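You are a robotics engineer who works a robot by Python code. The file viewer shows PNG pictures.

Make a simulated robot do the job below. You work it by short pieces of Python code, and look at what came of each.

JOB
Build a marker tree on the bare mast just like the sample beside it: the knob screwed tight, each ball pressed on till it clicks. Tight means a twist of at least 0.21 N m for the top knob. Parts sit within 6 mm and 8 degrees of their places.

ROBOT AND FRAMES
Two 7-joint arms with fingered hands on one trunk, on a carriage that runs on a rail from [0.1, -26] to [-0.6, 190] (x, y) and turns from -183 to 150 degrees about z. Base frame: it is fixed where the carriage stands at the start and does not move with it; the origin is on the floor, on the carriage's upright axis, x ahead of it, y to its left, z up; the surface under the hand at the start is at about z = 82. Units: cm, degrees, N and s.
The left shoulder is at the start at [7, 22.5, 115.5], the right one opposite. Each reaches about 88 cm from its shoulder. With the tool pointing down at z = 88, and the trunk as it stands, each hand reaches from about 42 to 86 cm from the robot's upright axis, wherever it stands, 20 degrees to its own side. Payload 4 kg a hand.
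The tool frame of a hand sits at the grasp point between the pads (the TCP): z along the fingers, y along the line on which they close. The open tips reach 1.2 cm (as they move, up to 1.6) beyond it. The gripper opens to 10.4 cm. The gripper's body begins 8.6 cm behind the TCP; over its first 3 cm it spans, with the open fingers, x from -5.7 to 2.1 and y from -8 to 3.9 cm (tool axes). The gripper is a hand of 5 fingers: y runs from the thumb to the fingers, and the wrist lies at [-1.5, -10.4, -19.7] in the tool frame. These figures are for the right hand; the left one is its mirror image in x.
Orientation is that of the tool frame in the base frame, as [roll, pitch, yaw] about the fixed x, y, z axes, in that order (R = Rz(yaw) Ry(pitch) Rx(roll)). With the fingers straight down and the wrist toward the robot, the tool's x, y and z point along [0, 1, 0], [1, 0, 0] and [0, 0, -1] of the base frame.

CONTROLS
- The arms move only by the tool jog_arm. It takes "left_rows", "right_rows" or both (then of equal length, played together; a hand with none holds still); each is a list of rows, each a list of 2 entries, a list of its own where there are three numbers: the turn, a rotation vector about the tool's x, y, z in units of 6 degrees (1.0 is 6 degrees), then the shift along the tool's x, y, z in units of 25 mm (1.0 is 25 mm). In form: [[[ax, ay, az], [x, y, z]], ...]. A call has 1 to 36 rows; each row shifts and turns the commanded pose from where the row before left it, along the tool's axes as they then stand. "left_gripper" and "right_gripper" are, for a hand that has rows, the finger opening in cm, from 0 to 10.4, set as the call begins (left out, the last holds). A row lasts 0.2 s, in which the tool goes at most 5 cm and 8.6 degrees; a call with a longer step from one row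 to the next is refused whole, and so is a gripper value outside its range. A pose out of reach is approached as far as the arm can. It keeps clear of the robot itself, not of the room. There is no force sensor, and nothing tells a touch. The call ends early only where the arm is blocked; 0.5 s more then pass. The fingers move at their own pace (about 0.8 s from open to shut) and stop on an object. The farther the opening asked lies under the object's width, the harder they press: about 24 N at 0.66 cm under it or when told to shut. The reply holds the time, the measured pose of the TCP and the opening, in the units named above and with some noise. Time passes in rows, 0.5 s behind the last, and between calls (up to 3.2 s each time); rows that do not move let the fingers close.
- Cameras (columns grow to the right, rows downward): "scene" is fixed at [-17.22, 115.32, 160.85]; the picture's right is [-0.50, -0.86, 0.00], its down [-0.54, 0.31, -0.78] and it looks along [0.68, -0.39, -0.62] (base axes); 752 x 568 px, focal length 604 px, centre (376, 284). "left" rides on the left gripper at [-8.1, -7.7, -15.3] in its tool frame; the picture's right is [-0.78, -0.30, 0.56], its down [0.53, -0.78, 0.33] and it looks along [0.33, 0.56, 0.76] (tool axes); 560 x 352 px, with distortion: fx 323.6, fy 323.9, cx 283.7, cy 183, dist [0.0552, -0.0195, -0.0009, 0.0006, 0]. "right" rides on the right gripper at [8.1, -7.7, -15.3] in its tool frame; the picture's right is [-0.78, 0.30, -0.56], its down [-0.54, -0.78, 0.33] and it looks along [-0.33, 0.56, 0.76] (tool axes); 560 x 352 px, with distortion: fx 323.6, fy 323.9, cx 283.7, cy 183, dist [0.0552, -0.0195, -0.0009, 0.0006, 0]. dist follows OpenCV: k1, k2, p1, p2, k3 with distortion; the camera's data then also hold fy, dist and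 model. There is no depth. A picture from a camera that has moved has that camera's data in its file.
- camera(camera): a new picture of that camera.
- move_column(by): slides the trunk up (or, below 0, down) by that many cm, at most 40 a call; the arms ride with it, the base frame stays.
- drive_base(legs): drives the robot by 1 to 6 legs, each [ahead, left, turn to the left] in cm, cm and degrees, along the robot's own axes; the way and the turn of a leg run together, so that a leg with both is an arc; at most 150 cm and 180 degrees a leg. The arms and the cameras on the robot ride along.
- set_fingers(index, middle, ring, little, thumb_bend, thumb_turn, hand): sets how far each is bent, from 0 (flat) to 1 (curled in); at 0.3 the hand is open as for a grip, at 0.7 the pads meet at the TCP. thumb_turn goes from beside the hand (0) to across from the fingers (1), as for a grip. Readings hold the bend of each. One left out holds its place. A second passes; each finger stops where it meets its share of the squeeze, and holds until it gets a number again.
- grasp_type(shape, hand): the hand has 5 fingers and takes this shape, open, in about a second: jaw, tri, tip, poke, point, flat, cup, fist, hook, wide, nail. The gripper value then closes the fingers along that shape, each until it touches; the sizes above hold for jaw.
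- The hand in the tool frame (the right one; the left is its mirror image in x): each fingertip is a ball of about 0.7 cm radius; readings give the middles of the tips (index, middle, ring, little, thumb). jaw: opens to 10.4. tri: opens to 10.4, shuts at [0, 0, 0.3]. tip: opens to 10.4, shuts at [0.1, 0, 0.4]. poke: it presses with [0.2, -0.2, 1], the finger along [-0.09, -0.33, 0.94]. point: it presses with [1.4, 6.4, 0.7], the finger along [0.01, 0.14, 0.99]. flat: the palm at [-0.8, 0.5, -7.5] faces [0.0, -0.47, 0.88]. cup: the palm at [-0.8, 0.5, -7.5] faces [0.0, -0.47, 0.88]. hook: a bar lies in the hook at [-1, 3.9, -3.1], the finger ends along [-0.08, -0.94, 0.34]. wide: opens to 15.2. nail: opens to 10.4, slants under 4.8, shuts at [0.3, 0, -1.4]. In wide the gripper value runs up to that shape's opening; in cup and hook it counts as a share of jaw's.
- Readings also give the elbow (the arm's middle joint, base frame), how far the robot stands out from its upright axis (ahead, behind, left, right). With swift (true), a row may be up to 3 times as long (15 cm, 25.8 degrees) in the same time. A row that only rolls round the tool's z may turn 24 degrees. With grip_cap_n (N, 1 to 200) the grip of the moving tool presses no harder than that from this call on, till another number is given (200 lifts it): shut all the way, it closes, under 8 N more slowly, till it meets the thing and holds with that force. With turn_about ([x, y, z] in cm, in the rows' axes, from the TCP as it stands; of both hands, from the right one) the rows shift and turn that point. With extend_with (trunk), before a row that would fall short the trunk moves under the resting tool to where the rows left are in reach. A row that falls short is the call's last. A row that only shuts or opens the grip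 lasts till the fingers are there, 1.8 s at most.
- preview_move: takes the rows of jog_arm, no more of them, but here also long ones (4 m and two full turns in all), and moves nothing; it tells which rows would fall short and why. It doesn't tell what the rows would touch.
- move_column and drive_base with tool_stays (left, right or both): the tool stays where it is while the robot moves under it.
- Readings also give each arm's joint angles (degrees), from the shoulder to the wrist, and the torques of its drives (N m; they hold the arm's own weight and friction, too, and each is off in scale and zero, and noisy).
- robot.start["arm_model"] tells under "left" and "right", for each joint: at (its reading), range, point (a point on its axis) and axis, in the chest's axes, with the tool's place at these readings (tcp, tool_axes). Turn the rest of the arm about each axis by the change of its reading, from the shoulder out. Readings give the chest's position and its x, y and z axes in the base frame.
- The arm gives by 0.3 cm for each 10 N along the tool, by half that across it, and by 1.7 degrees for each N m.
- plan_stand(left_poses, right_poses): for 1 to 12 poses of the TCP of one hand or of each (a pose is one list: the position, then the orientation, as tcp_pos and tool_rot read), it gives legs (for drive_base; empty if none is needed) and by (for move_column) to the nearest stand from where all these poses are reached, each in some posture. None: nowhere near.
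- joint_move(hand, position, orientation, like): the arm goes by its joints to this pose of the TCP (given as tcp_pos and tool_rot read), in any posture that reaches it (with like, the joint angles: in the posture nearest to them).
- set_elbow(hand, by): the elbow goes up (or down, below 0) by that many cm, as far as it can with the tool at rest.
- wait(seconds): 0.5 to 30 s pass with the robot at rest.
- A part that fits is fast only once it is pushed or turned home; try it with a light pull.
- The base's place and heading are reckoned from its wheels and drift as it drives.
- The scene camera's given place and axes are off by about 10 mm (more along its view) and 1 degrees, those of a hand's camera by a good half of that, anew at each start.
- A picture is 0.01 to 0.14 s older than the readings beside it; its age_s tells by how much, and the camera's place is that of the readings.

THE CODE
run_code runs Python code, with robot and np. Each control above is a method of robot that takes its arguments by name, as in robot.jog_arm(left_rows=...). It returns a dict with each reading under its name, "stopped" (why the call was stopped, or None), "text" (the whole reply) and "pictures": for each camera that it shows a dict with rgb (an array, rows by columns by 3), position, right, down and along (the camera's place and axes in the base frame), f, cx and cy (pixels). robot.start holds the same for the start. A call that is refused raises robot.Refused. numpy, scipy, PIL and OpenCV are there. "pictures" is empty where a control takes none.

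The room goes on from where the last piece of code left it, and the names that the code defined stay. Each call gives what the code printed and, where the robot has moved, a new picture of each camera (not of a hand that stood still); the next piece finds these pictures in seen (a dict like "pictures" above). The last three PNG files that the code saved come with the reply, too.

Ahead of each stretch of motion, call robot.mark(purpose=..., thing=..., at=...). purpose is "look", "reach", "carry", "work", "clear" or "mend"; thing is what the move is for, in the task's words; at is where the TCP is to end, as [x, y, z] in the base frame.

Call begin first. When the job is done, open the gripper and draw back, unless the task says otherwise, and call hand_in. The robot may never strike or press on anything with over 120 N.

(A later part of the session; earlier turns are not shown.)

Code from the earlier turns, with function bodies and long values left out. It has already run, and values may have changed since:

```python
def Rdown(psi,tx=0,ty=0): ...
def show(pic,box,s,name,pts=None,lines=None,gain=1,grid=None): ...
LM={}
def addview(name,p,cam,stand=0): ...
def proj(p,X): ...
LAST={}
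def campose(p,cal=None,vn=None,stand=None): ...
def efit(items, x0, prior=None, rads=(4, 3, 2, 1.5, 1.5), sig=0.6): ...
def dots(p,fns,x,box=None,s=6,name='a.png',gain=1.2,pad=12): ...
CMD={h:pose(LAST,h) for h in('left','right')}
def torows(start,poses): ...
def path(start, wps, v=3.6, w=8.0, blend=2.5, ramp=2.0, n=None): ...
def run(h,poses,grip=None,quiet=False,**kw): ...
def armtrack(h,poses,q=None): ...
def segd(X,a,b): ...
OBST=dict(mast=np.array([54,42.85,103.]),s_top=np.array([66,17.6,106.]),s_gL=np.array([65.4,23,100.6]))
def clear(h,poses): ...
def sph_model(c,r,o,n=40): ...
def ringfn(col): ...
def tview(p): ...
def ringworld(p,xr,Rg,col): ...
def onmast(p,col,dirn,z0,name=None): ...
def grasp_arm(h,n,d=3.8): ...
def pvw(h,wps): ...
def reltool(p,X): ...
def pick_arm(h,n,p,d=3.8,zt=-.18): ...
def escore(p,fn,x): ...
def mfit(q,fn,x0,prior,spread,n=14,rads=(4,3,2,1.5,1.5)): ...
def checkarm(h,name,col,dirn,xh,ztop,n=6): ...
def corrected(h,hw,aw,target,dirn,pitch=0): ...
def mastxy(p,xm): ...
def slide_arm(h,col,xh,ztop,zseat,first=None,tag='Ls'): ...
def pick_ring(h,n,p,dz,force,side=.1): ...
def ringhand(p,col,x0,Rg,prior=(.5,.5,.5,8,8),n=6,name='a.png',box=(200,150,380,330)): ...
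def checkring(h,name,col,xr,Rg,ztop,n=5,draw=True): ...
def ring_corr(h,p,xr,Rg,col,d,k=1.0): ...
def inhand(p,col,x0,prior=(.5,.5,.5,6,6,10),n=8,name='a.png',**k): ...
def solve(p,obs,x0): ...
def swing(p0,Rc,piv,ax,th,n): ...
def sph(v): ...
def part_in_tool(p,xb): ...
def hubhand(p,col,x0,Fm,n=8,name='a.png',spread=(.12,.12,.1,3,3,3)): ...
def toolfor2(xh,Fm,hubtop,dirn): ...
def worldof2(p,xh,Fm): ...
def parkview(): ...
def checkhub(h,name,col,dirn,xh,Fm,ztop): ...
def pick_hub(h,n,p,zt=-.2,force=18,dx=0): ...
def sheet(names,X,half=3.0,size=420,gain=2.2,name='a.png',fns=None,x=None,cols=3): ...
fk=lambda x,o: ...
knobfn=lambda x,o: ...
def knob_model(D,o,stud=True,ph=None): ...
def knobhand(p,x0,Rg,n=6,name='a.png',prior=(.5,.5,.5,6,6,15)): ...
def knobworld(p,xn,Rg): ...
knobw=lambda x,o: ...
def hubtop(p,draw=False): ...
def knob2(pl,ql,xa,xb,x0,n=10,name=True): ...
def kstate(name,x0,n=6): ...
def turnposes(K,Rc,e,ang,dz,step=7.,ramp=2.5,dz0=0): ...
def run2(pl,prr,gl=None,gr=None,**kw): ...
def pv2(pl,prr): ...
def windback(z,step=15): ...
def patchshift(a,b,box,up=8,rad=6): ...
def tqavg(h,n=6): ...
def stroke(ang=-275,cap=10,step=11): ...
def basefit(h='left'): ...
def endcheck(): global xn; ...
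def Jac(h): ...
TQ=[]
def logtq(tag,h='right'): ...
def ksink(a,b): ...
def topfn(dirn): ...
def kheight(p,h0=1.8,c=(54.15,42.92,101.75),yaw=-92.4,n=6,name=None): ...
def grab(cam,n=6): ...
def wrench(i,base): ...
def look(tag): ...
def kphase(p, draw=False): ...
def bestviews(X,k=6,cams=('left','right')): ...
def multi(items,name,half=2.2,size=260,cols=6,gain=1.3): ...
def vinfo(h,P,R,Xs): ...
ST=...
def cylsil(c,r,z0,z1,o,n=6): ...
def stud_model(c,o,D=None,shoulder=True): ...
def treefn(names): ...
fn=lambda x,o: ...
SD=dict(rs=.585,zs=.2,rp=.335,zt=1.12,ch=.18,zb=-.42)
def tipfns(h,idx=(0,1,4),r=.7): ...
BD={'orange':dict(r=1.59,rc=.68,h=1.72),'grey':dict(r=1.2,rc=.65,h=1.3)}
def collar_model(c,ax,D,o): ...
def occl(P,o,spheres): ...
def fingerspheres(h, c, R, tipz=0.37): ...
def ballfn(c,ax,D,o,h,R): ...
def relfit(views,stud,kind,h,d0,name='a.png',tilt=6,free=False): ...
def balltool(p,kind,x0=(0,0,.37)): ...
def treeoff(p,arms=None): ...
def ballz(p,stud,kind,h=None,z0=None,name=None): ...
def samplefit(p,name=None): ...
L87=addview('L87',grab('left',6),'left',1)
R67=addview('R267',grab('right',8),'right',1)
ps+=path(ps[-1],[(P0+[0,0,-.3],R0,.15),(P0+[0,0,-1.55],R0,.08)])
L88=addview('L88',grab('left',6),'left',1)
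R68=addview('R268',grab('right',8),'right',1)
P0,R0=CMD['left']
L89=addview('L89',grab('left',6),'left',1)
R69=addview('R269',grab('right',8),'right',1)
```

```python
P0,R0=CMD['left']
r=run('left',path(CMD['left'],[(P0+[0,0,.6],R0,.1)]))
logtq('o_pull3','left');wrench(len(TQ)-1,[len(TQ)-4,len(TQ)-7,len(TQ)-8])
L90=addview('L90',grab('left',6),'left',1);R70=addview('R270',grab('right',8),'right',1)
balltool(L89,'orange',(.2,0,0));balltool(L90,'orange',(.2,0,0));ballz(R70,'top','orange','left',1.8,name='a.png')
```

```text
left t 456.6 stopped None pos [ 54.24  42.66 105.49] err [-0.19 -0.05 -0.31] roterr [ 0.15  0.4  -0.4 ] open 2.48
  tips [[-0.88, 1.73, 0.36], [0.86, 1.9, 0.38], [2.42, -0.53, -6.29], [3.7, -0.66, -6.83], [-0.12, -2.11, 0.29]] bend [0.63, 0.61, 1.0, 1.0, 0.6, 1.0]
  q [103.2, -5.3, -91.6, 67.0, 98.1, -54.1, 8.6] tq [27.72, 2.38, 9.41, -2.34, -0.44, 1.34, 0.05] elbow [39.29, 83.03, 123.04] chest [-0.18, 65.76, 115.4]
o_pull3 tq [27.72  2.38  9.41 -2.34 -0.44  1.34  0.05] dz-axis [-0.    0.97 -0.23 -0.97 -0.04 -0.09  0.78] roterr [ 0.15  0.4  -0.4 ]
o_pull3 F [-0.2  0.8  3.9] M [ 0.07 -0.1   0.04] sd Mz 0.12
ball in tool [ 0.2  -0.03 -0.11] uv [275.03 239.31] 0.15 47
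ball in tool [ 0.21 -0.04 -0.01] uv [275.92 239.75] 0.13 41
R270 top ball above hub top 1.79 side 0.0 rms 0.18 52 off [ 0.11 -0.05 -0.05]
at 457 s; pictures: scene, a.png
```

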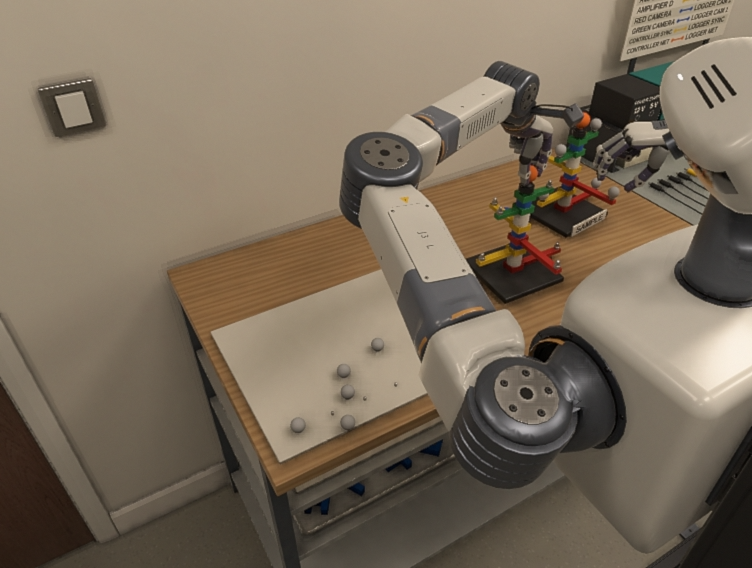

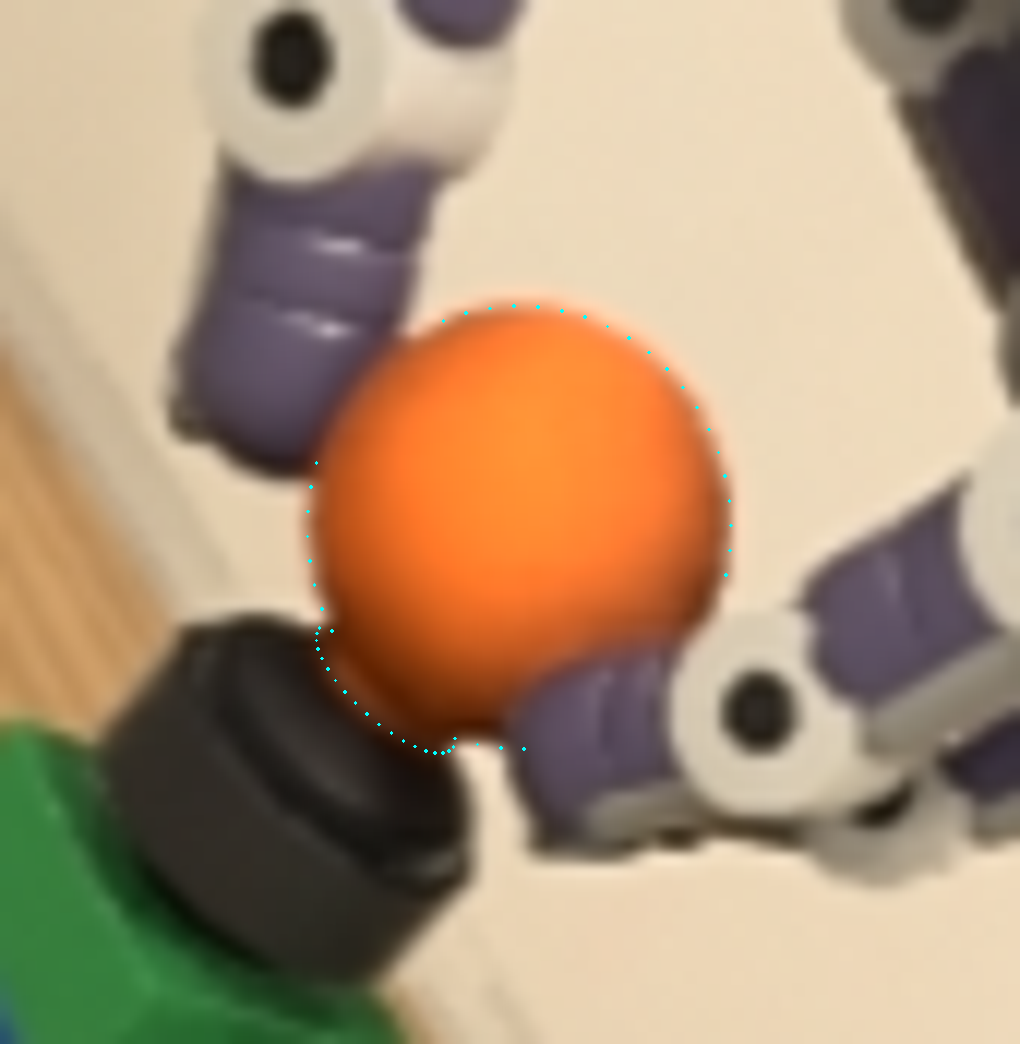

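```python
def tryto(h,P,R,via=(),q=None,start=None):
    ps=path(start or CMD[h],list(via)+[(np.array(P,float),R)]);tr=armtrack(h,ps,q);q=tr[-1][0]
    rg=np.array(LAST['arm_model'][h]['range']);mg=np.minimum(q-rg[:,0],rg[:,1]-q)
    cl={n:round(float(min(segd(X,tr[-1][2][3],tr[-1][2][5]),segd(X,tr[-1][2][1],tr[-1][2][3]))),1) for n,X in OBST.items()}
    return tr[-1][1],all(t[1] for t in tr),np.round(q),round(float(mg.min())),np.round(tr[-1][2][3]),cl
OBST['mast']=np.array([54.35,42.7,106.])
for n,psis,ty in [('yellow1',(0,-10,-20),-14),('green1',(0,-15,-25),-8),('red2',(-20,-45,-65),0),('yellow2',(-60,-75,-90),0)]:
    for psi in psis: print(n,psi,tryto('left',ST[n]+[0,0,1.74],Rdown(psi,-2,ty)))
for n in ['ball5','ball4','ball3','ball2','ball1']:
    for psi in (0,-20,-45,-70): print(n,psi,tryto('left',LM[n]+[0,0,.37],Rdown(psi,-2,-10))[:5])
```

```text
yellow1 0 (True, True, array([ 100.,    1., -112.,   93.,   55.,  -62.,  113.]), 24, array([ 40.,  87., 121.]), {'mast': 18.6, 's_top': 45.9, 's_gL': 41.7})
yellow1 -10 (True, True, array([  99.,    5., -111.,   93.,   55.,  -55.,  102.]), 28, array([ 41.,  89., 120.]), {'mast': 19.5, 's_top': 46.9, 's_gL': 42.7})
yellow1 -20 (True, True, array([  98.,    7., -110.,   93.,   58.,  -47.,   89.]), 30, array([ 41.,  91., 120.]), {'mast': 20.2, 's_top': 47.7, 's_gL': 43.3})
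green1 0 (True, True, array([ 113.,   -6., -109.,   85.,   74.,  -66.,  101.]), 17, array([ 38.,  83., 128.]), {'mast': 20.0, 's_top': 43.7, 's_gL': 41.4})
green1 -15 (True, True, array([ 111.,   -1., -107.,   87.,   74.,  -57.,   86.]), 22, array([ 39.,  86., 127.]), {'mast': 20.8, 's_top': 45.2, 's_gL': 42.7})
green1 -25 (True, True, array([ 109.,    2., -106.,   87.,   76.,  -52.,   74.]), 25, array([ 39.,  87., 126.]), {'mast': 21.2, 's_top': 45.9, 's_gL': 43.2})
red2 -20 (True, True, array([ 111.,  -16., -110.,   95.,   67.,  -65.,  101.]), 7, array([ 37.,  77., 126.]), {'mast': 23.2, 's_top': 45.7, 's_gL': 43.1})
red2 -45 (True, True, array([ 107.,   -7., -108.,   97.,   64.,  -51.,   76.]), 16, array([ 39.,  82., 124.]), {'mast': 21.7, 's_top': 46.2, 's_gL': 43.2})
red2 -65 (True, True, array([ 101.,   -3., -105.,   95.,   73.,  -42.,   45.]), 20, array([ 40.,  85., 122.]), {'mast': 19.9, 's_top': 45.5, 's_gL': 42.2})
yellow2 -60 (True, True, array([ 92., -13., -94.,  44.,  98., -49.,  -4.]), 10, array([ 39.,  79., 117.]), {'mast': 14.8, 's_top': 37.4, 's_gL': 34.2})
yellow2 -75 (True, True, array([ 89., -18., -86.,  30., 106., -57., -33.]), 5, array([ 39.,  76., 115.]), {'mast': 16.4, 's_top': 37.6, 's_gL': 34.4})
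yellow2 -90 (False, False, array([ 90., -22., -90.,  19., 122., -64., -56.]), 1, array([ 38.,  74., 116.]), {'mast': 17.6, 's_top': 38.2, 's_gL': 34.9})
ball5 0 (True, True, array([  95.,   95., -123.,  135.,   37.,  -40.,   66.]), 9, array([  6., 122., 114.]))
ball5 -20 (True, True, array([  96.,   95., -121.,  128.,   69.,  -31.,   22.]), 16, array([  5., 122., 114.]))
ball5 -45 (True, True, array([  90.,   90., -113.,  118.,  108.,  -37.,  -31.]), 26, array([  8., 122., 115.]))
ball5 -70 (True, True, array([  79.,   83., -100.,  108.,  123.,  -54.,  -60.]), 36, array([ 13., 122., 114.]))
ball4 0 (False, False, array([  74.,   87., -107.,  143.,   25.,  -49.,   83.]), 1, array([ 10., 122., 114.]))
ball4 -20 (True, True, array([  93.,   90., -123.,  140.,   42.,  -35.,   52.]), 4, array([  8., 122., 114.]))
ball4 -45 (True, True, array([  94.,   88., -120.,  131.,   86.,  -32.,   -6.]), 13, array([ 10., 122., 115.]))
ball4 -70 (True, True, array([  82.,   82., -105.,  121.,  113.,  -45.,  -45.]), 23, array([ 13., 122., 114.]))
ball3 0 (True, True, array([  91.,   73., -121.,  138.,   25.,  -54.,   93.]), 6, array([ 18., 120., 115.]))
ball3 -20 (True, True, array([  92.,   77., -119.,  133.,   42.,  -37.,   61.]), 11, array([ 16., 121., 115.]))
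ball3 -45 (True, True, array([  92.,   76., -116.,  124.,   86.,  -30.,    2.]), 20, array([ 17., 121., 115.]))
ball3 -70 (True, True, array([  80.,   71., -100.,  113.,  113.,  -45.,  -41.]), 31, array([ 19., 120., 113.]))
ball2 0 (True, True, array([  91.,   65., -118.,  131.,   30.,  -53.,   93.]), 13, array([ 23., 118., 115.]))
ball2 -20 (True, True, array([  91.,   69., -116.,  126.,   46.,  -36.,   61.]), 18, array([ 21., 119., 115.]))
ball2 -45 (True, True, array([  89.,   69., -112.,  116.,   89.,  -31.,    1.]), 28, array([ 21., 119., 115.]))
ball2 -70 (True, True, array([ 78.,  64., -96., 105., 114., -47., -41.]), 39, array([ 23., 118., 112.]))
ball1 0 (True, True, array([  91.,   48., -116.,  126.,   32.,  -60.,  103.]), 18, array([ 31., 112., 115.]))
ball1 -20 (True, True, array([  90.,   53., -113.,  122.,   40.,  -43.,   76.]), 22, array([ 29., 114., 114.]))
ball1 -45 (True, True, array([  90.,   54., -112.,  113.,   76.,  -30.,   23.]), 31, array([ 28., 115., 114.]))
ball1 -70 (True, True, array([ 79.,  52., -97., 102., 108., -44., -29.]), 42, array([ 29., 114., 111.]))
at 457 s; pictures: none, as the robot has not moved
```

```python
for n,psis,ty in [('red1',(0,15,30),0),('green2',(0,15,25),8),('yellow2',(60,75,90),0)]:
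    for psi in psis: print(n,psi,tryto('right',ST[n]+[0,0,1.74],Rdown(psi,-2,ty)))
for n in ['ball6','ball1','ball2','ball3']:
    for psi in (30,50,70,90): print(n,psi,tryto('right',LM[n]+[0,0,.37],Rdown(psi,-2,0))[:5])
```

```text
red1 0 (True, True, array([ 111.,   70., -132.,  113.,   49.,  -42.,   65.]), 15, array([ 20.,  12., 119.]), {'mast': 17.2, 's_top': 26.1, 's_gL': 24.1})
red1 15 (True, True, array([ 114.,   71., -135.,  110.,   64.,  -31.,   38.]), 12, array([ 19.,  12., 119.]), {'mast': 18.9, 's_top': 24.2, 's_gL': 22.7})
red1 30 (True, True, array([ 116.,   70., -139.,  104.,   93.,  -25.,   -0.]), 8, array([ 19.,  12., 120.]), {'mast': 20.4, 's_top': 21.9, 's_gL': 21.0})
green2 0 (True, True, array([ 128.,   69., -122.,  117.,   78.,  -56.,   56.]), 25, array([ 19.,  12., 123.]), {'mast': 22.2, 's_top': 32.4, 's_gL': 33.0})
green2 15 (True, True, array([ 129.,   69., -124.,  112.,   92.,  -50.,   31.]), 23, array([ 18.,  12., 123.]), {'mast': 22.8, 's_top': 30.1, 's_gL': 31.3})
green2 25 (True, True, array([ 129.,   69., -125.,  108.,  103.,  -48.,   13.]), 22, array([ 18.,  12., 123.]), {'mast': 23.2, 's_top': 28.5, 's_gL': 30.0})
yellow2 60 (True, True, array([ 113.,   46., -126.,   81.,  139.,  -44.,  -49.]), 21, array([ 30.,  20., 124.]), {'mast': 15.1, 's_top': 19.0, 's_gL': 19.0})
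yellow2 75 (True, True, array([ 110.,   43., -124.,   72.,  148.,  -56.,  -69.]), 16, array([ 32.,  21., 123.]), {'mast': 16.6, 's_top': 17.5, 's_gL': 17.8})
yellow2 90 (True, True, array([ 107.,   38., -123.,   62.,  153.,  -69.,  -85.]), 11, array([ 34.,  24., 122.]), {'mast': 17.4, 's_top': 17.0, 's_gL': 17.4})
ball6 30 (True, True, array([  91.,   22., -115.,  129.,   33.,  -68.,   94.]), 15, array([ 39.,  32., 115.]))
ball6 50 (True, True, array([  91.,   28., -115.,  127.,   36.,  -50.,   72.]), 17, array([ 38.,  29., 115.]))
ball6 70 (True, True, array([  96.,   30., -119.,  122.,   52.,  -32.,   43.]), 22, array([ 37.,  28., 117.]))
ball6 90 (True, True, array([ 109.,   21., -134.,  115.,  105.,  -11.,  -15.]), 13, array([ 38.,  33., 124.]))
ball1 30 (True, True, array([  92.,    6., -112.,  101.,   45.,  -58.,   85.]), 29, array([ 41.,  42., 116.]))
ball1 50 (True, True, array([  94.,    9., -114.,  100.,   52.,  -41.,   63.]), 32, array([ 41.,  40., 117.]))
ball1 70 (True, True, array([ 101.,    7., -124.,   94.,   79.,  -20.,   29.]), 23, array([ 40.,  41., 121.]))
ball1 90 (True, True, array([  97.,    8., -119.,   86.,  122.,  -26.,  -33.]), 28, array([ 41.,  40., 118.]))
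ball2 30 (True, True, array([  90.,   -7., -110.,   91.,   47.,  -62.,   87.]), 16, array([ 40.,  50., 114.]))
ball2 50 (True, True, array([  92.,   -4., -112.,   91.,   53.,  -45.,   67.]), 19, array([ 41.,  47., 116.]))
ball2 70 (True, True, array([  97.,   -4., -118.,   87.,   74.,  -26.,   36.]), 19, array([ 41.,  47., 119.]))
ball2 90 (True, True, array([  94.,   -3., -116.,   79.,  113.,  -28.,  -20.]), 20, array([ 41.,  47., 117.]))
ball3 30 (True, True, array([  88.,  -11., -109.,   95.,   45.,  -68.,   92.]), 12, array([ 40.,  52., 114.]))
ball3 50 (True, True, array([  90.,   -6., -110.,   96.,   48.,  -51.,   73.]), 17, array([ 40.,  49., 115.]))
ball3 70 (True, True, array([  94.,   -5., -114.,   93.,   63.,  -33.,   47.]), 18, array([ 41.,  48., 117.]))
ball3 90 (True, True, array([  97.,   -6., -118.,   86.,  103.,  -23.,   -5.]), 17, array([ 40.,  49., 119.]))
at 457 s; pictures: none, as the robot has not moved
```

```python
robot.mark(purpose='clear',thing='orange ball',at=[54.3,43,110.5])
r=run('left',[CMD['left']],grip=4.2)
R71=addview('R271',grab('right',6),'right',1);ballz(R71,'top','orange','left',1.8)
P0,R0=CMD['left'];Rg=Rdown(-25,-2,-14);Ph=LM['ball5']+[0,0,4.8]
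ps=path(CMD['left'],[(P0+[0,0,4.8],R0,.5),((51,54,110.5),Rdown(-58,-2,-3)),((41.5,90,96),Rdown(-28,-2,-13)),(Ph,Rg,.7)])
clear('left',ps);t=robot.preview_move(left_rows=torows(CMD['left'],ps))['text'];print(len(ps),t)
if 'every row' in t:
    robot.mark(purpose='reach',thing='grey ball',at=[round(float(v),1) for v in LM['ball5']+[0,0,.37]])
    r=run('left',ps)
    L91=addview('L91',grab('left',8),'left',1)
    R72=addview('R272',grab('right',6),'right',1);ballz(R72,'top','orange',None,1.8)
```

```text
left t 458.2 stopped None pos [ 54.27  42.75 105.56] err [-0.16  0.04 -0.24] roterr [ 0.1   0.27 -0.3 ] open 4.22
  tips [[-0.89, 2.83, 0.4], [0.85, 2.85, 0.44], [2.5, -0.61, -5.7], [3.61, -0.82, -6.21], [-0.03, -2.87, 0.36]] bend [0.54, 0.54, 0.96, 0.97, 0.54, 1.0]
  q [103.3, -5.3, -91.5, 67.0, 98.1, -54.1, 8.6] tq [24.95, 1.68, 8.45, -1.6, -0.17, 1.11, 0.05] elbow [39.29, 83.03, 123.04] chest [-0.21, 65.78, 115.41]
R271 top ball above hub top 1.783 side 0.0 rms 0.12 71 off [ 0.1  -0.05 -0.04]
arm axis clearance {'mast': np.float64(22.6), 's_top': np.float64(43.5), 's_gL': np.float64(41.9)} allok True q end [  96.   97. -112.  126.   92.  -38.    3.] elbow [  4.38 122.25 114.43]
24 every row is in reach
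left fingertips at the last pose, as now bent (base frame): [[42.0, 96.0, 88.7], [42.8, 97.6, 88.2], [40.8, 101.8, 93.7], [41.1, 103.0, 93.9], [37.2, 99.2, 88.4]]
left t 463.5 stopped None pos [39.87 98.03 88.78] err [ 0.07  0.05 -0.06] roterr [-0.32  0.26 -0.22] open 4.22
  tips [[-0.89, 2.83, 0.4], [0.85, 2.85, 0.44], [2.46, -0.72, -5.55], [3.76, -0.85, -6.17], [-0.03, -2.87, 0.36]] bend [0.54, 0.54, 0.95, 0.96, 0.54, 1.0]
  q [91.1, 96.8, -107.6, 125.6, 93.5, -36.9, 2.0] tq [6.96, 0.22, 7.56, 0.0, 0.15, 1.01, 0.01] elbow [4.63, 122.31, 114.67] chest [-0.21, 65.78, 115.43]
R272 top ball above hub top 1.789 side 0.0 rms 0.12 71 off [ 0.11 -0.04 -0.06]
at 464 s; pictures: scene, left
```

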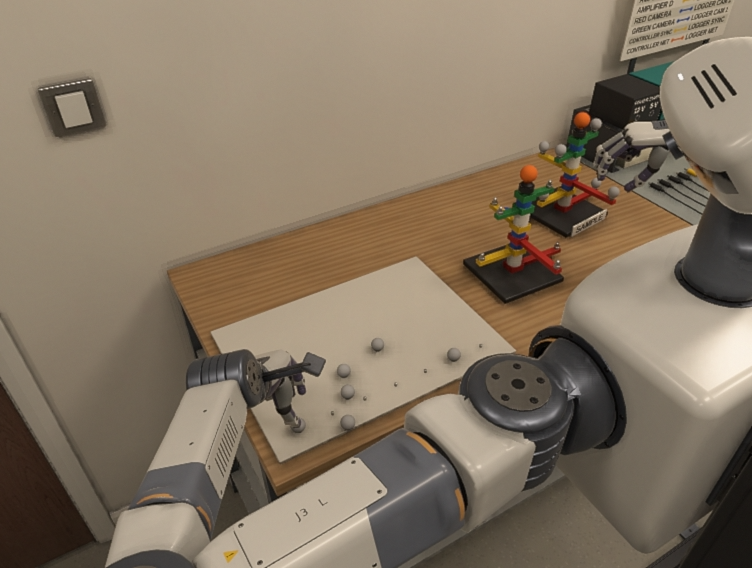

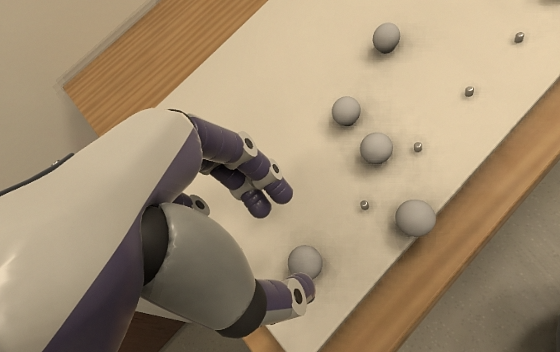

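```python
def ballpick(p,n,name='a.png',zb=84.02,r=1.2):
    h=p['cam'];q=tview(p);t0,A=reltool(p,np.r_[LM[n][:2],zb]);up=A.T@np.array([0,0,1.]);e1=A.T@np.array([1.,0,0]);e2=A.T@np.array([0,1.,0])
    def fn(x,o):
        P,T,v=sph_model(t0+x[0]*e1+x[1]*e2+x[2]*up,r,o,56);return P,T,v&~occl(P,o,[(c,rr+.12) for c,rr in fingerspheres(h,np.array([0,0,.37]),np.eye(3))])
    x=mfit(q,fn,np.zeros(3),[.5,.5,.08],[.1,.1,.02],5);t=t0+x[0]*e1+x[1]*e2+x[2]*up;rms,nn,sd=efit.rms,efit.n,efit.sd
    xf=efit([(q,fn)],x,prior=[.5,.5,.5],rads=(1.5,1.5))
    print(n,'shift',x,'sd',sd,'tool',t,'rms',round(rms,2),nn,'free',xf)
    if name:dots(q,[fn],x,name=name,s=12,pad=25,gain=1.3)
    return t
t=ballpick(L91,'ball5')
for n in ['ball4','ball3','ball2','ball1']:
    x=efit([(L91,lambda x,o:sph_model(np.r_[x[:2],84.02],x[2],o))],np.r_[LM[n][:2],1.2]);print(n,x,LM[n],round(efit.rms,2))
multi([(n,L91,LM[n]) for n in ['ball4','ball3','ball2','ball1']],'b.png',size=330,cols=4)
```

```text
ball5 shift [ 0.02  0.09 -0.05] sd [0.04 0.01 0.08] tool [ 1.13 -0.29  4.55] rms 0.11 43 free [ 0.05  0.08 -0.1 ]
ball4 [36.39 91.05  1.17] [36.37 90.95 84.02] 0.25
ball3 [41.85 88.24  1.2 ] [41.86 88.11 84.02] 0.14
ball2 [46.32 86.68  1.2 ] [46.34 86.54 84.04] 0.19
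ball1 [48.88 78.51  1.19] [48.87 78.41 84.03] 0.16
at 464 s; pictures: a.png, b.png
```

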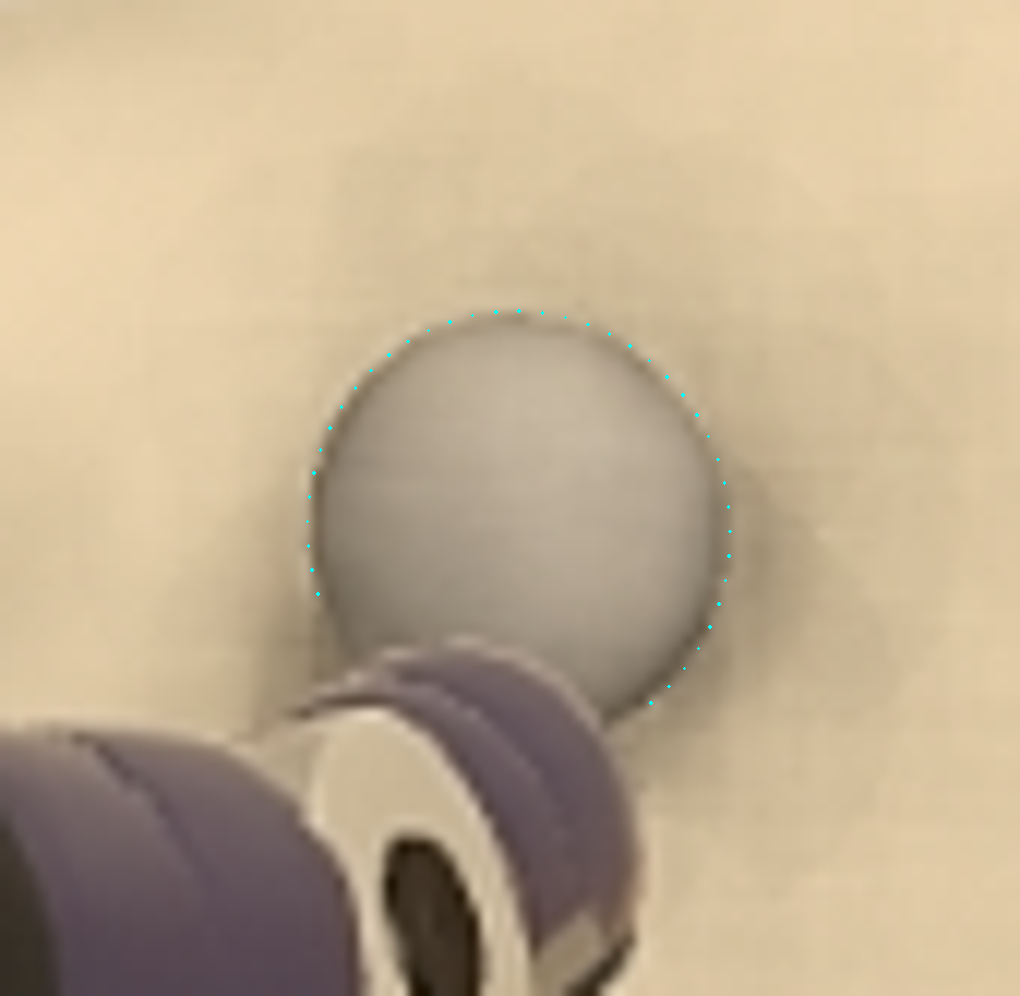

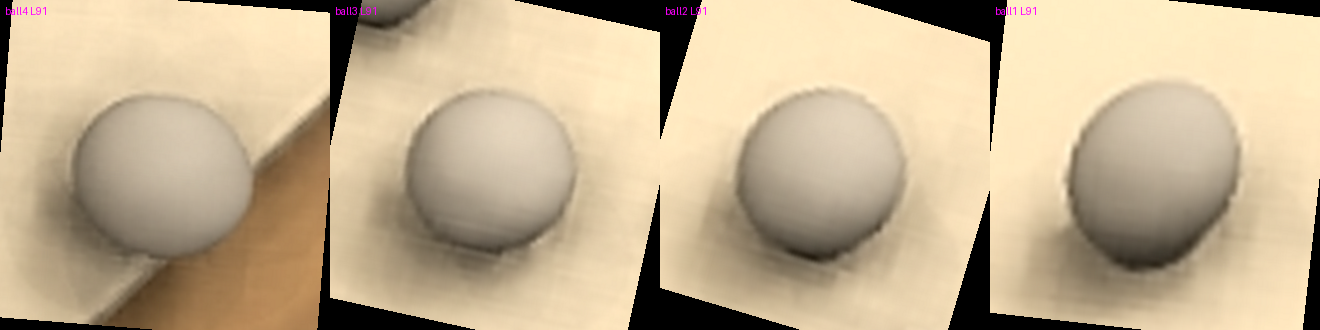

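```python
TG={'left':np.array([.05,.03,.42]),'right':np.array([-.03,.03,.42])}
def ballin(p,x0=None,name=None,r=1.2,pad=.1):
    h=p['cam'];q=tview(p);x0=TG[h] if x0 is None else x0
    def fn(x,o):
        P,T,v=sph_model(x[:3],r,o,56);return P,T,v&~occl(P,o,[(c,rr+pad) for c,rr in fingerspheres(h,np.array([0,0,.37]),np.eye(3))])
    x=mfit(q,fn,np.array(x0,float),[.2,.2,.2],[.1,.1,.1],5);print('ball in tool',x,'uv',proj(q,x)[0],round(efit.rms,2),efit.n)
    if name:dots(q,[fn]+tipfns(h),x,name=name,s=10,pad=20,gain=1.4)
    return x
CNT={'left':92,'right':273}
def pic(h,n=6):
    CNT[h]+=1;return addview(('L' if h=='left' else 'R')+str(CNT[h]),grab(h,n),h,1)
def descend(h,t,grip=3.6):
    P0,R0=CMD[h];Pg=P0+R0@(t-TG[h]);print('to',Pg)
    run(h,path(CMD[h],[(Pg,R0,.5)]),grip=grip);p=pic(h);x=ballin(p,name='a.png');o=tview(p)['position'];v=(x-o)/np.linalg.norm(x-o);e=x-TG[h];e-=v*(e@v);print('off across the view',e,np.linalg.norm(e));return np.linalg.norm(e)
e=descend('left',t)
if e<.13:
    run('left',[CMD['left']],grip=1.2,grip_cap_n=7);p=pic('left');xb=ballin(p,name='b.png')
```

```text
to [39.66 98.1  84.56]
left t 464.9 stopped None pos [39.58 98.19 84.45] err [-0.08  0.09 -0.11] roterr [-0.32  0.26 -0.22] open 3.65
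  tips [[-0.94, 2.48, 0.37], [0.93, 2.48, 0.45], [2.54, -0.72, -5.63], [3.56, -0.8, -6.22], [0.01, -2.58, 0.25]] bend [0.57, 0.56, 0.95, 0.96, 0.56, 1.0]
  q [86.3, 94.3, -111.4, 123.1, 90.5, -29.2, 1.0] tq [7.57, 0.79, 7.75, 0.16, 0.0, 1.2, 0.09] elbow [5.78, 122.5, 114.74] chest [-0.22, 65.79, 115.43]
ball in tool [0.25 0.2  0.71] uv [281.28 238.94] 0.16 58
off across the view [ 0.03  0.01 -0.02] 0.04101396965247056
left t 466.0 stopped None pos [39.58 98.17 84.48] err [-0.08  0.07 -0.08] roterr [-0.32  0.26 -0.22] open 2.03
  tips [[-0.8, 1.6, 0.37], [0.83, 1.58, 0.28], [2.49, -0.75, -6.16], [3.63, -0.7, -6.67], [-0.06, -1.66, 0.22]] bend [0.64, 0.64, 0.99, 1.0, 0.62, 1.0]
  q [86.3, 94.3, -111.4, 123.2, 90.4, -29.2, 1.1] tq [7.55, 0.53, 7.92, 0.31, 0.13, 1.12, 0.03] elbow [5.78, 122.5, 114.74] chest [-0.22, 65.79, 115.43]
ball in tool [0.1  0.07 0.5 ] uv [281.9  238.97] 0.2 20
at 466 s; pictures: scene, left, a.png, b.png
```

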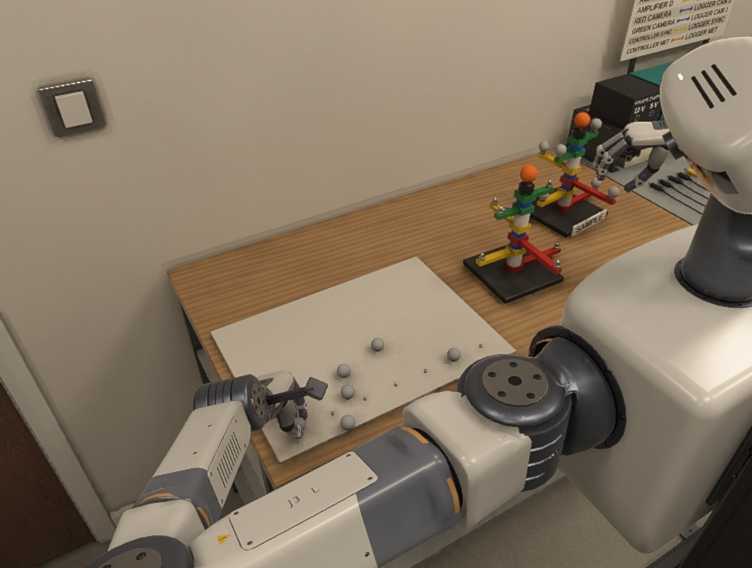

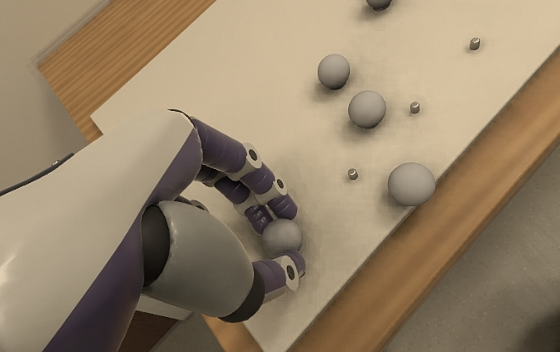

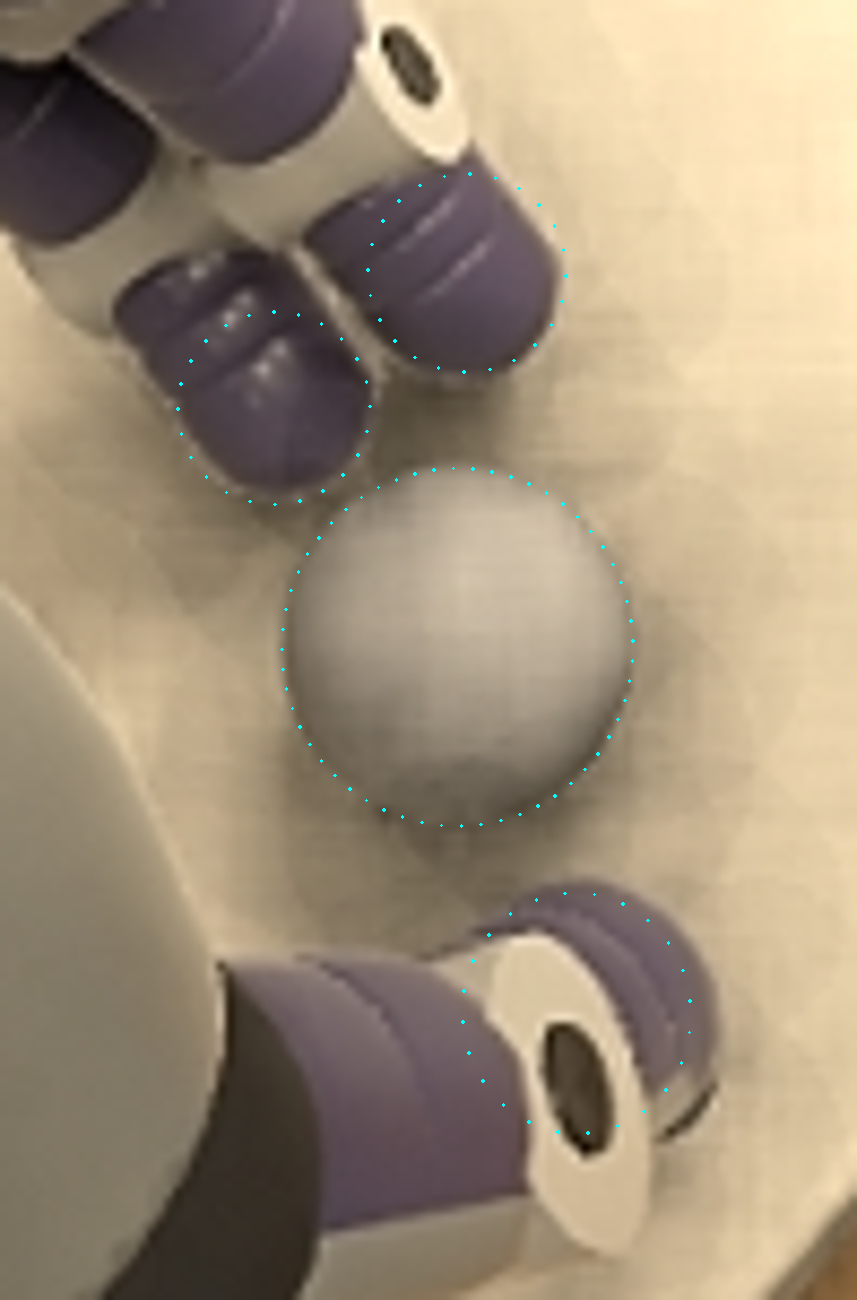

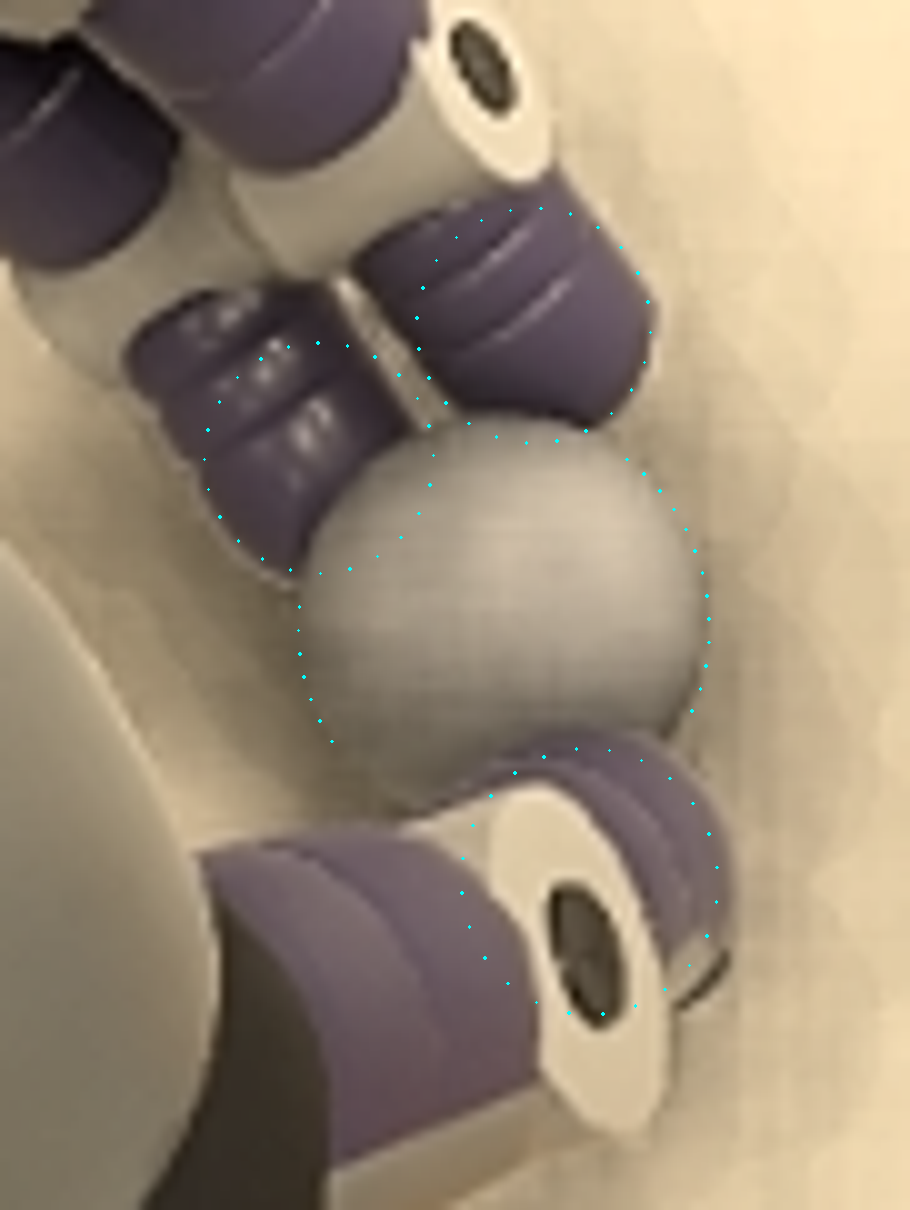

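```python
def carry(h,wps,thing,at,grip=1.2,cap=18):
    ps=path(CMD[h],wps);clear(h,ps);t=robot.preview_move(**{h+'_rows':torows(CMD[h],ps[:36])})['text'];print(len(ps),t.split('\n')[0])
    if 'every row' not in t: print(t);return False
    robot.mark(purpose='carry',thing=thing,at=[round(float(v),1) for v in at]);run(h,ps,grip=grip,grip_cap_n=cap);return True
P0,R0=CMD['left'];Rp=Rdown(-10,-2,-14);S=ST['yellow1']+[0.05,-.1,0]
Ph=S+[0.3,1.3,1.12+2.6]-Rp@TG['left']
ok=carry('left',[(P0+[0,0,1.6],R0,.25),(P0+[1,-3,7],R0),(Ph+[0,7,1.5],Rp),(Ph,Rp,.6)],'grey ball',S+[0,0,1.8])
if ok:
    pl=pic('left',8);pr_=pic('right',8);ballin(pl)
    u=proj(pr_,S+[0,.5,2])[0];show(pr_,(u[0]-50,u[1]-50,u[0]+50,u[1]+50),10,'b.png',gain=1.3);show(pl,(230,180,370,320),8,'a.png',gain=1.3)
```

```text
arm axis clearance {'mast': np.float64(20.9), 's_top': np.float64(48.1), 's_gL': np.float64(44.1)} allok True q end [ 90.  10. -96.  95.  51. -65.  91.] elbow [ 40.59  92.13 115.16]
20 every row is in reach
left t 470.4 stopped None pos [54.93 52.5  93.29] err [-0.07 -0.1  -0.01] roterr [-0.15  0.32 -0.37] open 1.74
  tips [[-0.9, 1.53, 0.35], [0.77, 1.48, 0.4], [2.44, -0.58, -6.47], [3.67, -0.59, -6.99], [0.0, -1.39, 0.18]] bend [0.65, 0.64, 1.0, 1.0, 0.64, 1.0]
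  q [92.2, 9.5, -98.9, 95.1, 52.9, -62.8, 92.4] tq [24.19, 0.31, 9.21, -1.09, -1.02, 0.52, 0.09] elbow [40.21, 92.09, 116.35] chest [-0.21, 65.78, 115.42]
ball in tool [0.18 0.24 0.69] uv [281.72 237.72] 0.07 19
at 470 s; pictures: scene, left, b.png, a.png
```

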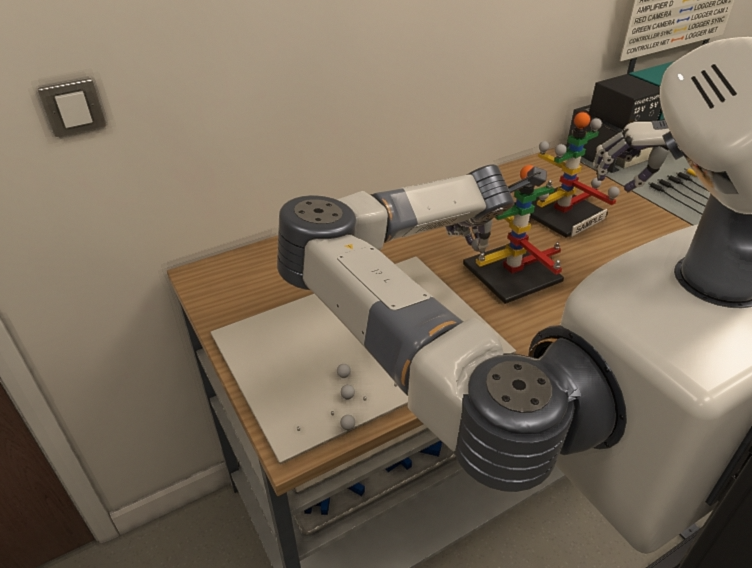

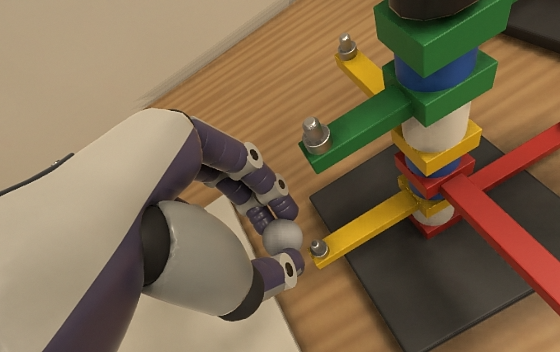

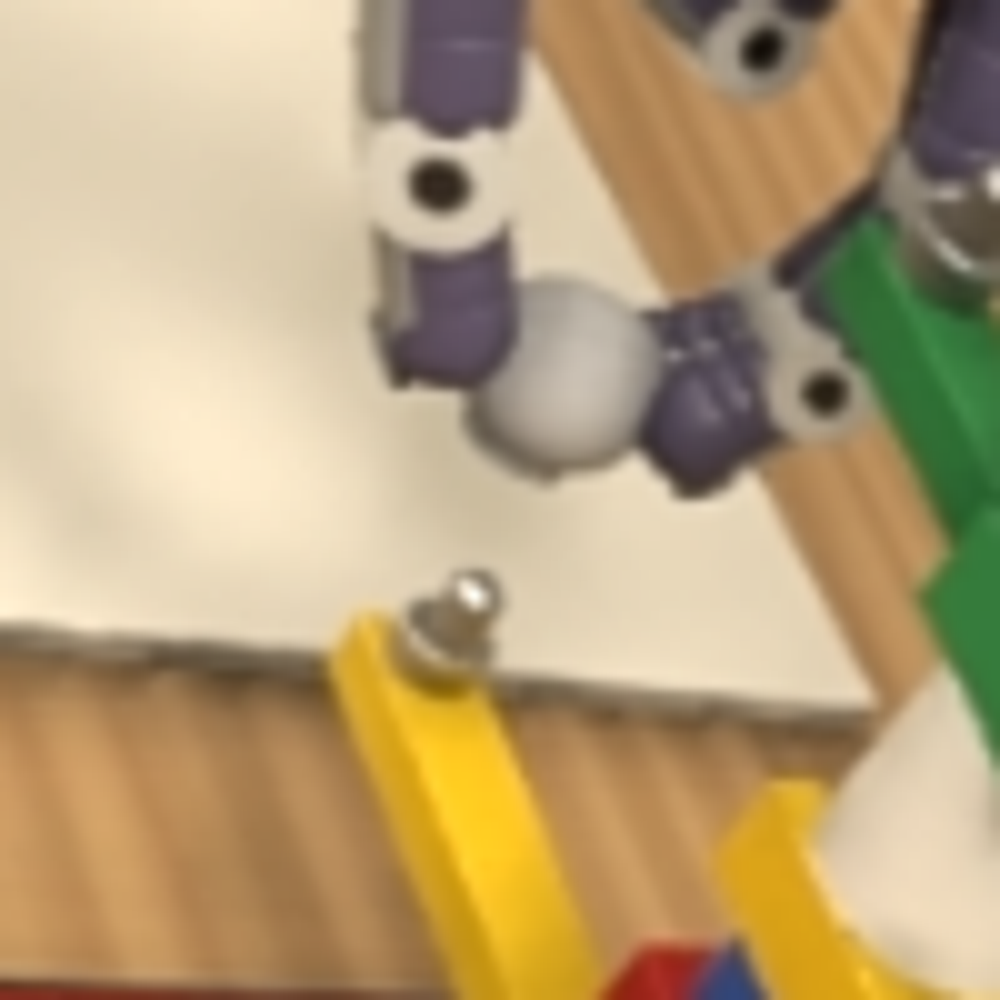

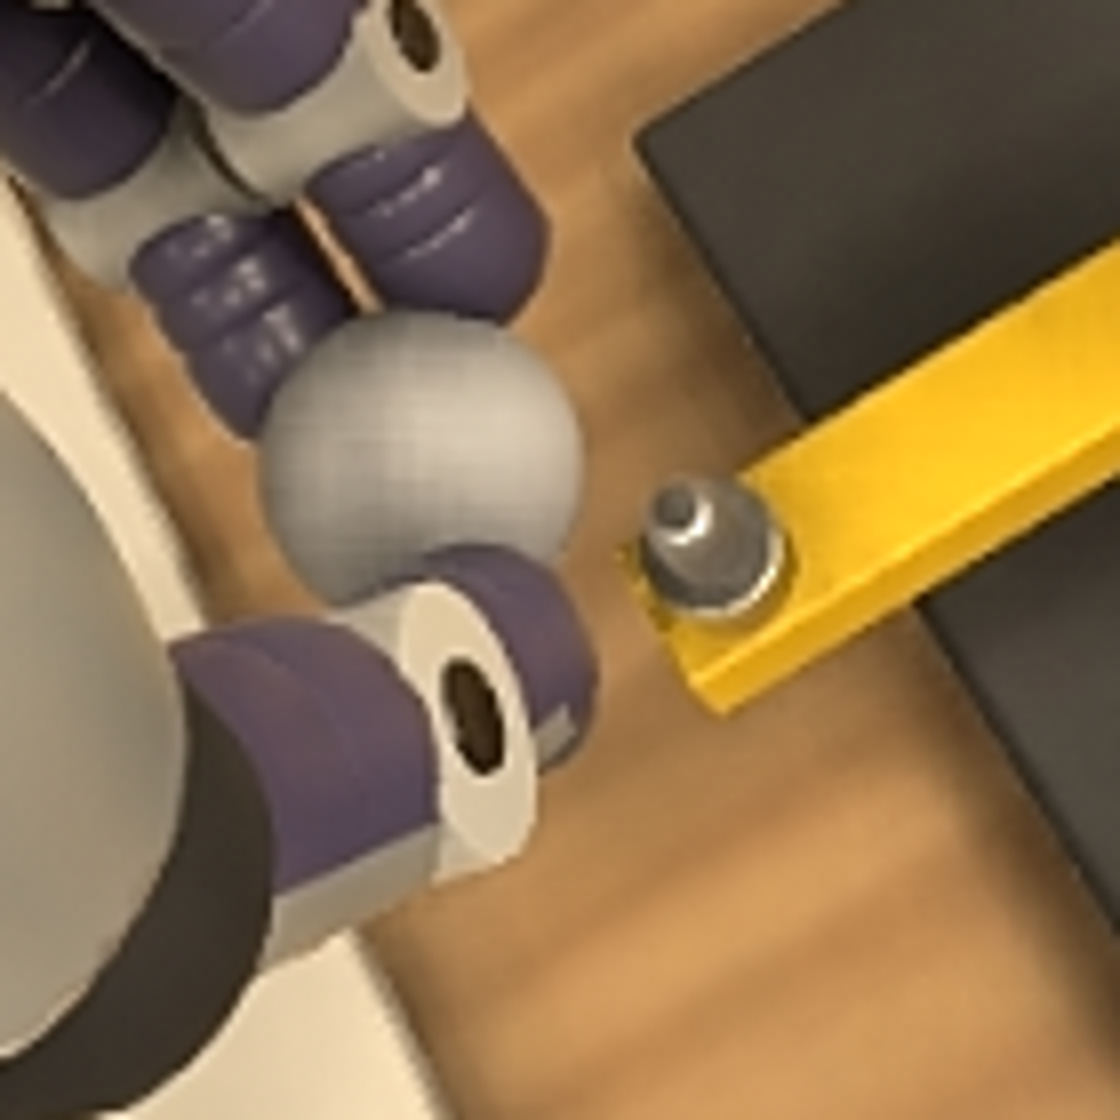

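```python
BD['grey'].update(r=1.19)
d,m=relfit([pl,pr_],'yellow1','grey','left',[.3,1.3,2.5],free=True)
def single(p,stud,zt=.42,name=None):
    # own camera only: ball from its ray and its place along the fingers, stud from the tree fit and its own outline
    h=p['cam'];q=tview(p);xb=ballin(p,r=1.19);o=campose(q)[0];v=xb-o;xb=o+v*(zt-o[2])/v[2]
    off=treeoff(p);s0=ST[stud]+off
    ob,Rb=campose(p);ot,Rt=campose(q);A=Rb.T@Rt;c=A@(xb-ot)+ob
    def fn(x,o):
        P,T,v=stud_model(s0+x,o);return P,T,v&~occl(P,o,[(c,1.3)]+fingerspheres(h,c,CMD[h][1]))
    x=efit([(p,fn)],np.zeros(3),prior=[.15,.15,.04],rads=(3,2,1.5,1.2),sig=.4);d=c-(s0+x+[0,0,SD['zt']])
    print('single view: ball tool',xb,'tree off',off,'stud adj',x,'ball-pin top',d)
    if name:dots(p,[fn,lambda x,o:sph_model(c,1.19,o)],x,name=name,s=10,pad=20)
    return d
single(pl,'yellow1',name='b.png');single(pl,'yellow1',.55)
```

```text
ball-pin top [0.14 1.07 2.53] sd [0.04 0.02 0.04] tilt [ 2.43 -0.33] [5.41 5.06] mouth [0.1  1.08 1.45] rms 0.2 147
  tree offs [ 0.07 -0.11 -0.03  0.1  -0.04 -0.03] stud offs [ 0.18 -0.2  -0.05  0.1  -0.02  0.03  0.69  1.09]
ball in tool [0.12 0.18 0.57] uv [281.72 237.72] 0.07 19
single view: ball tool [0.04 0.1  0.42] tree off [ 0.07 -0.11 -0.03] stud adj [ 0.01 -0.09 -0.  ] ball-pin top [0.24 1.06 2.61]
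ball in tool [0.11 0.17 0.55] uv [281.71 237.72] 0.1 19
single view: ball tool [0.11 0.17 0.55] tree off [ 0.07 -0.11 -0.03] stud adj [ 0.01 -0.09 -0.  ] ball-pin top [0.31 1.08 2.47]
at 470 s; pictures: a.png, b.png
```

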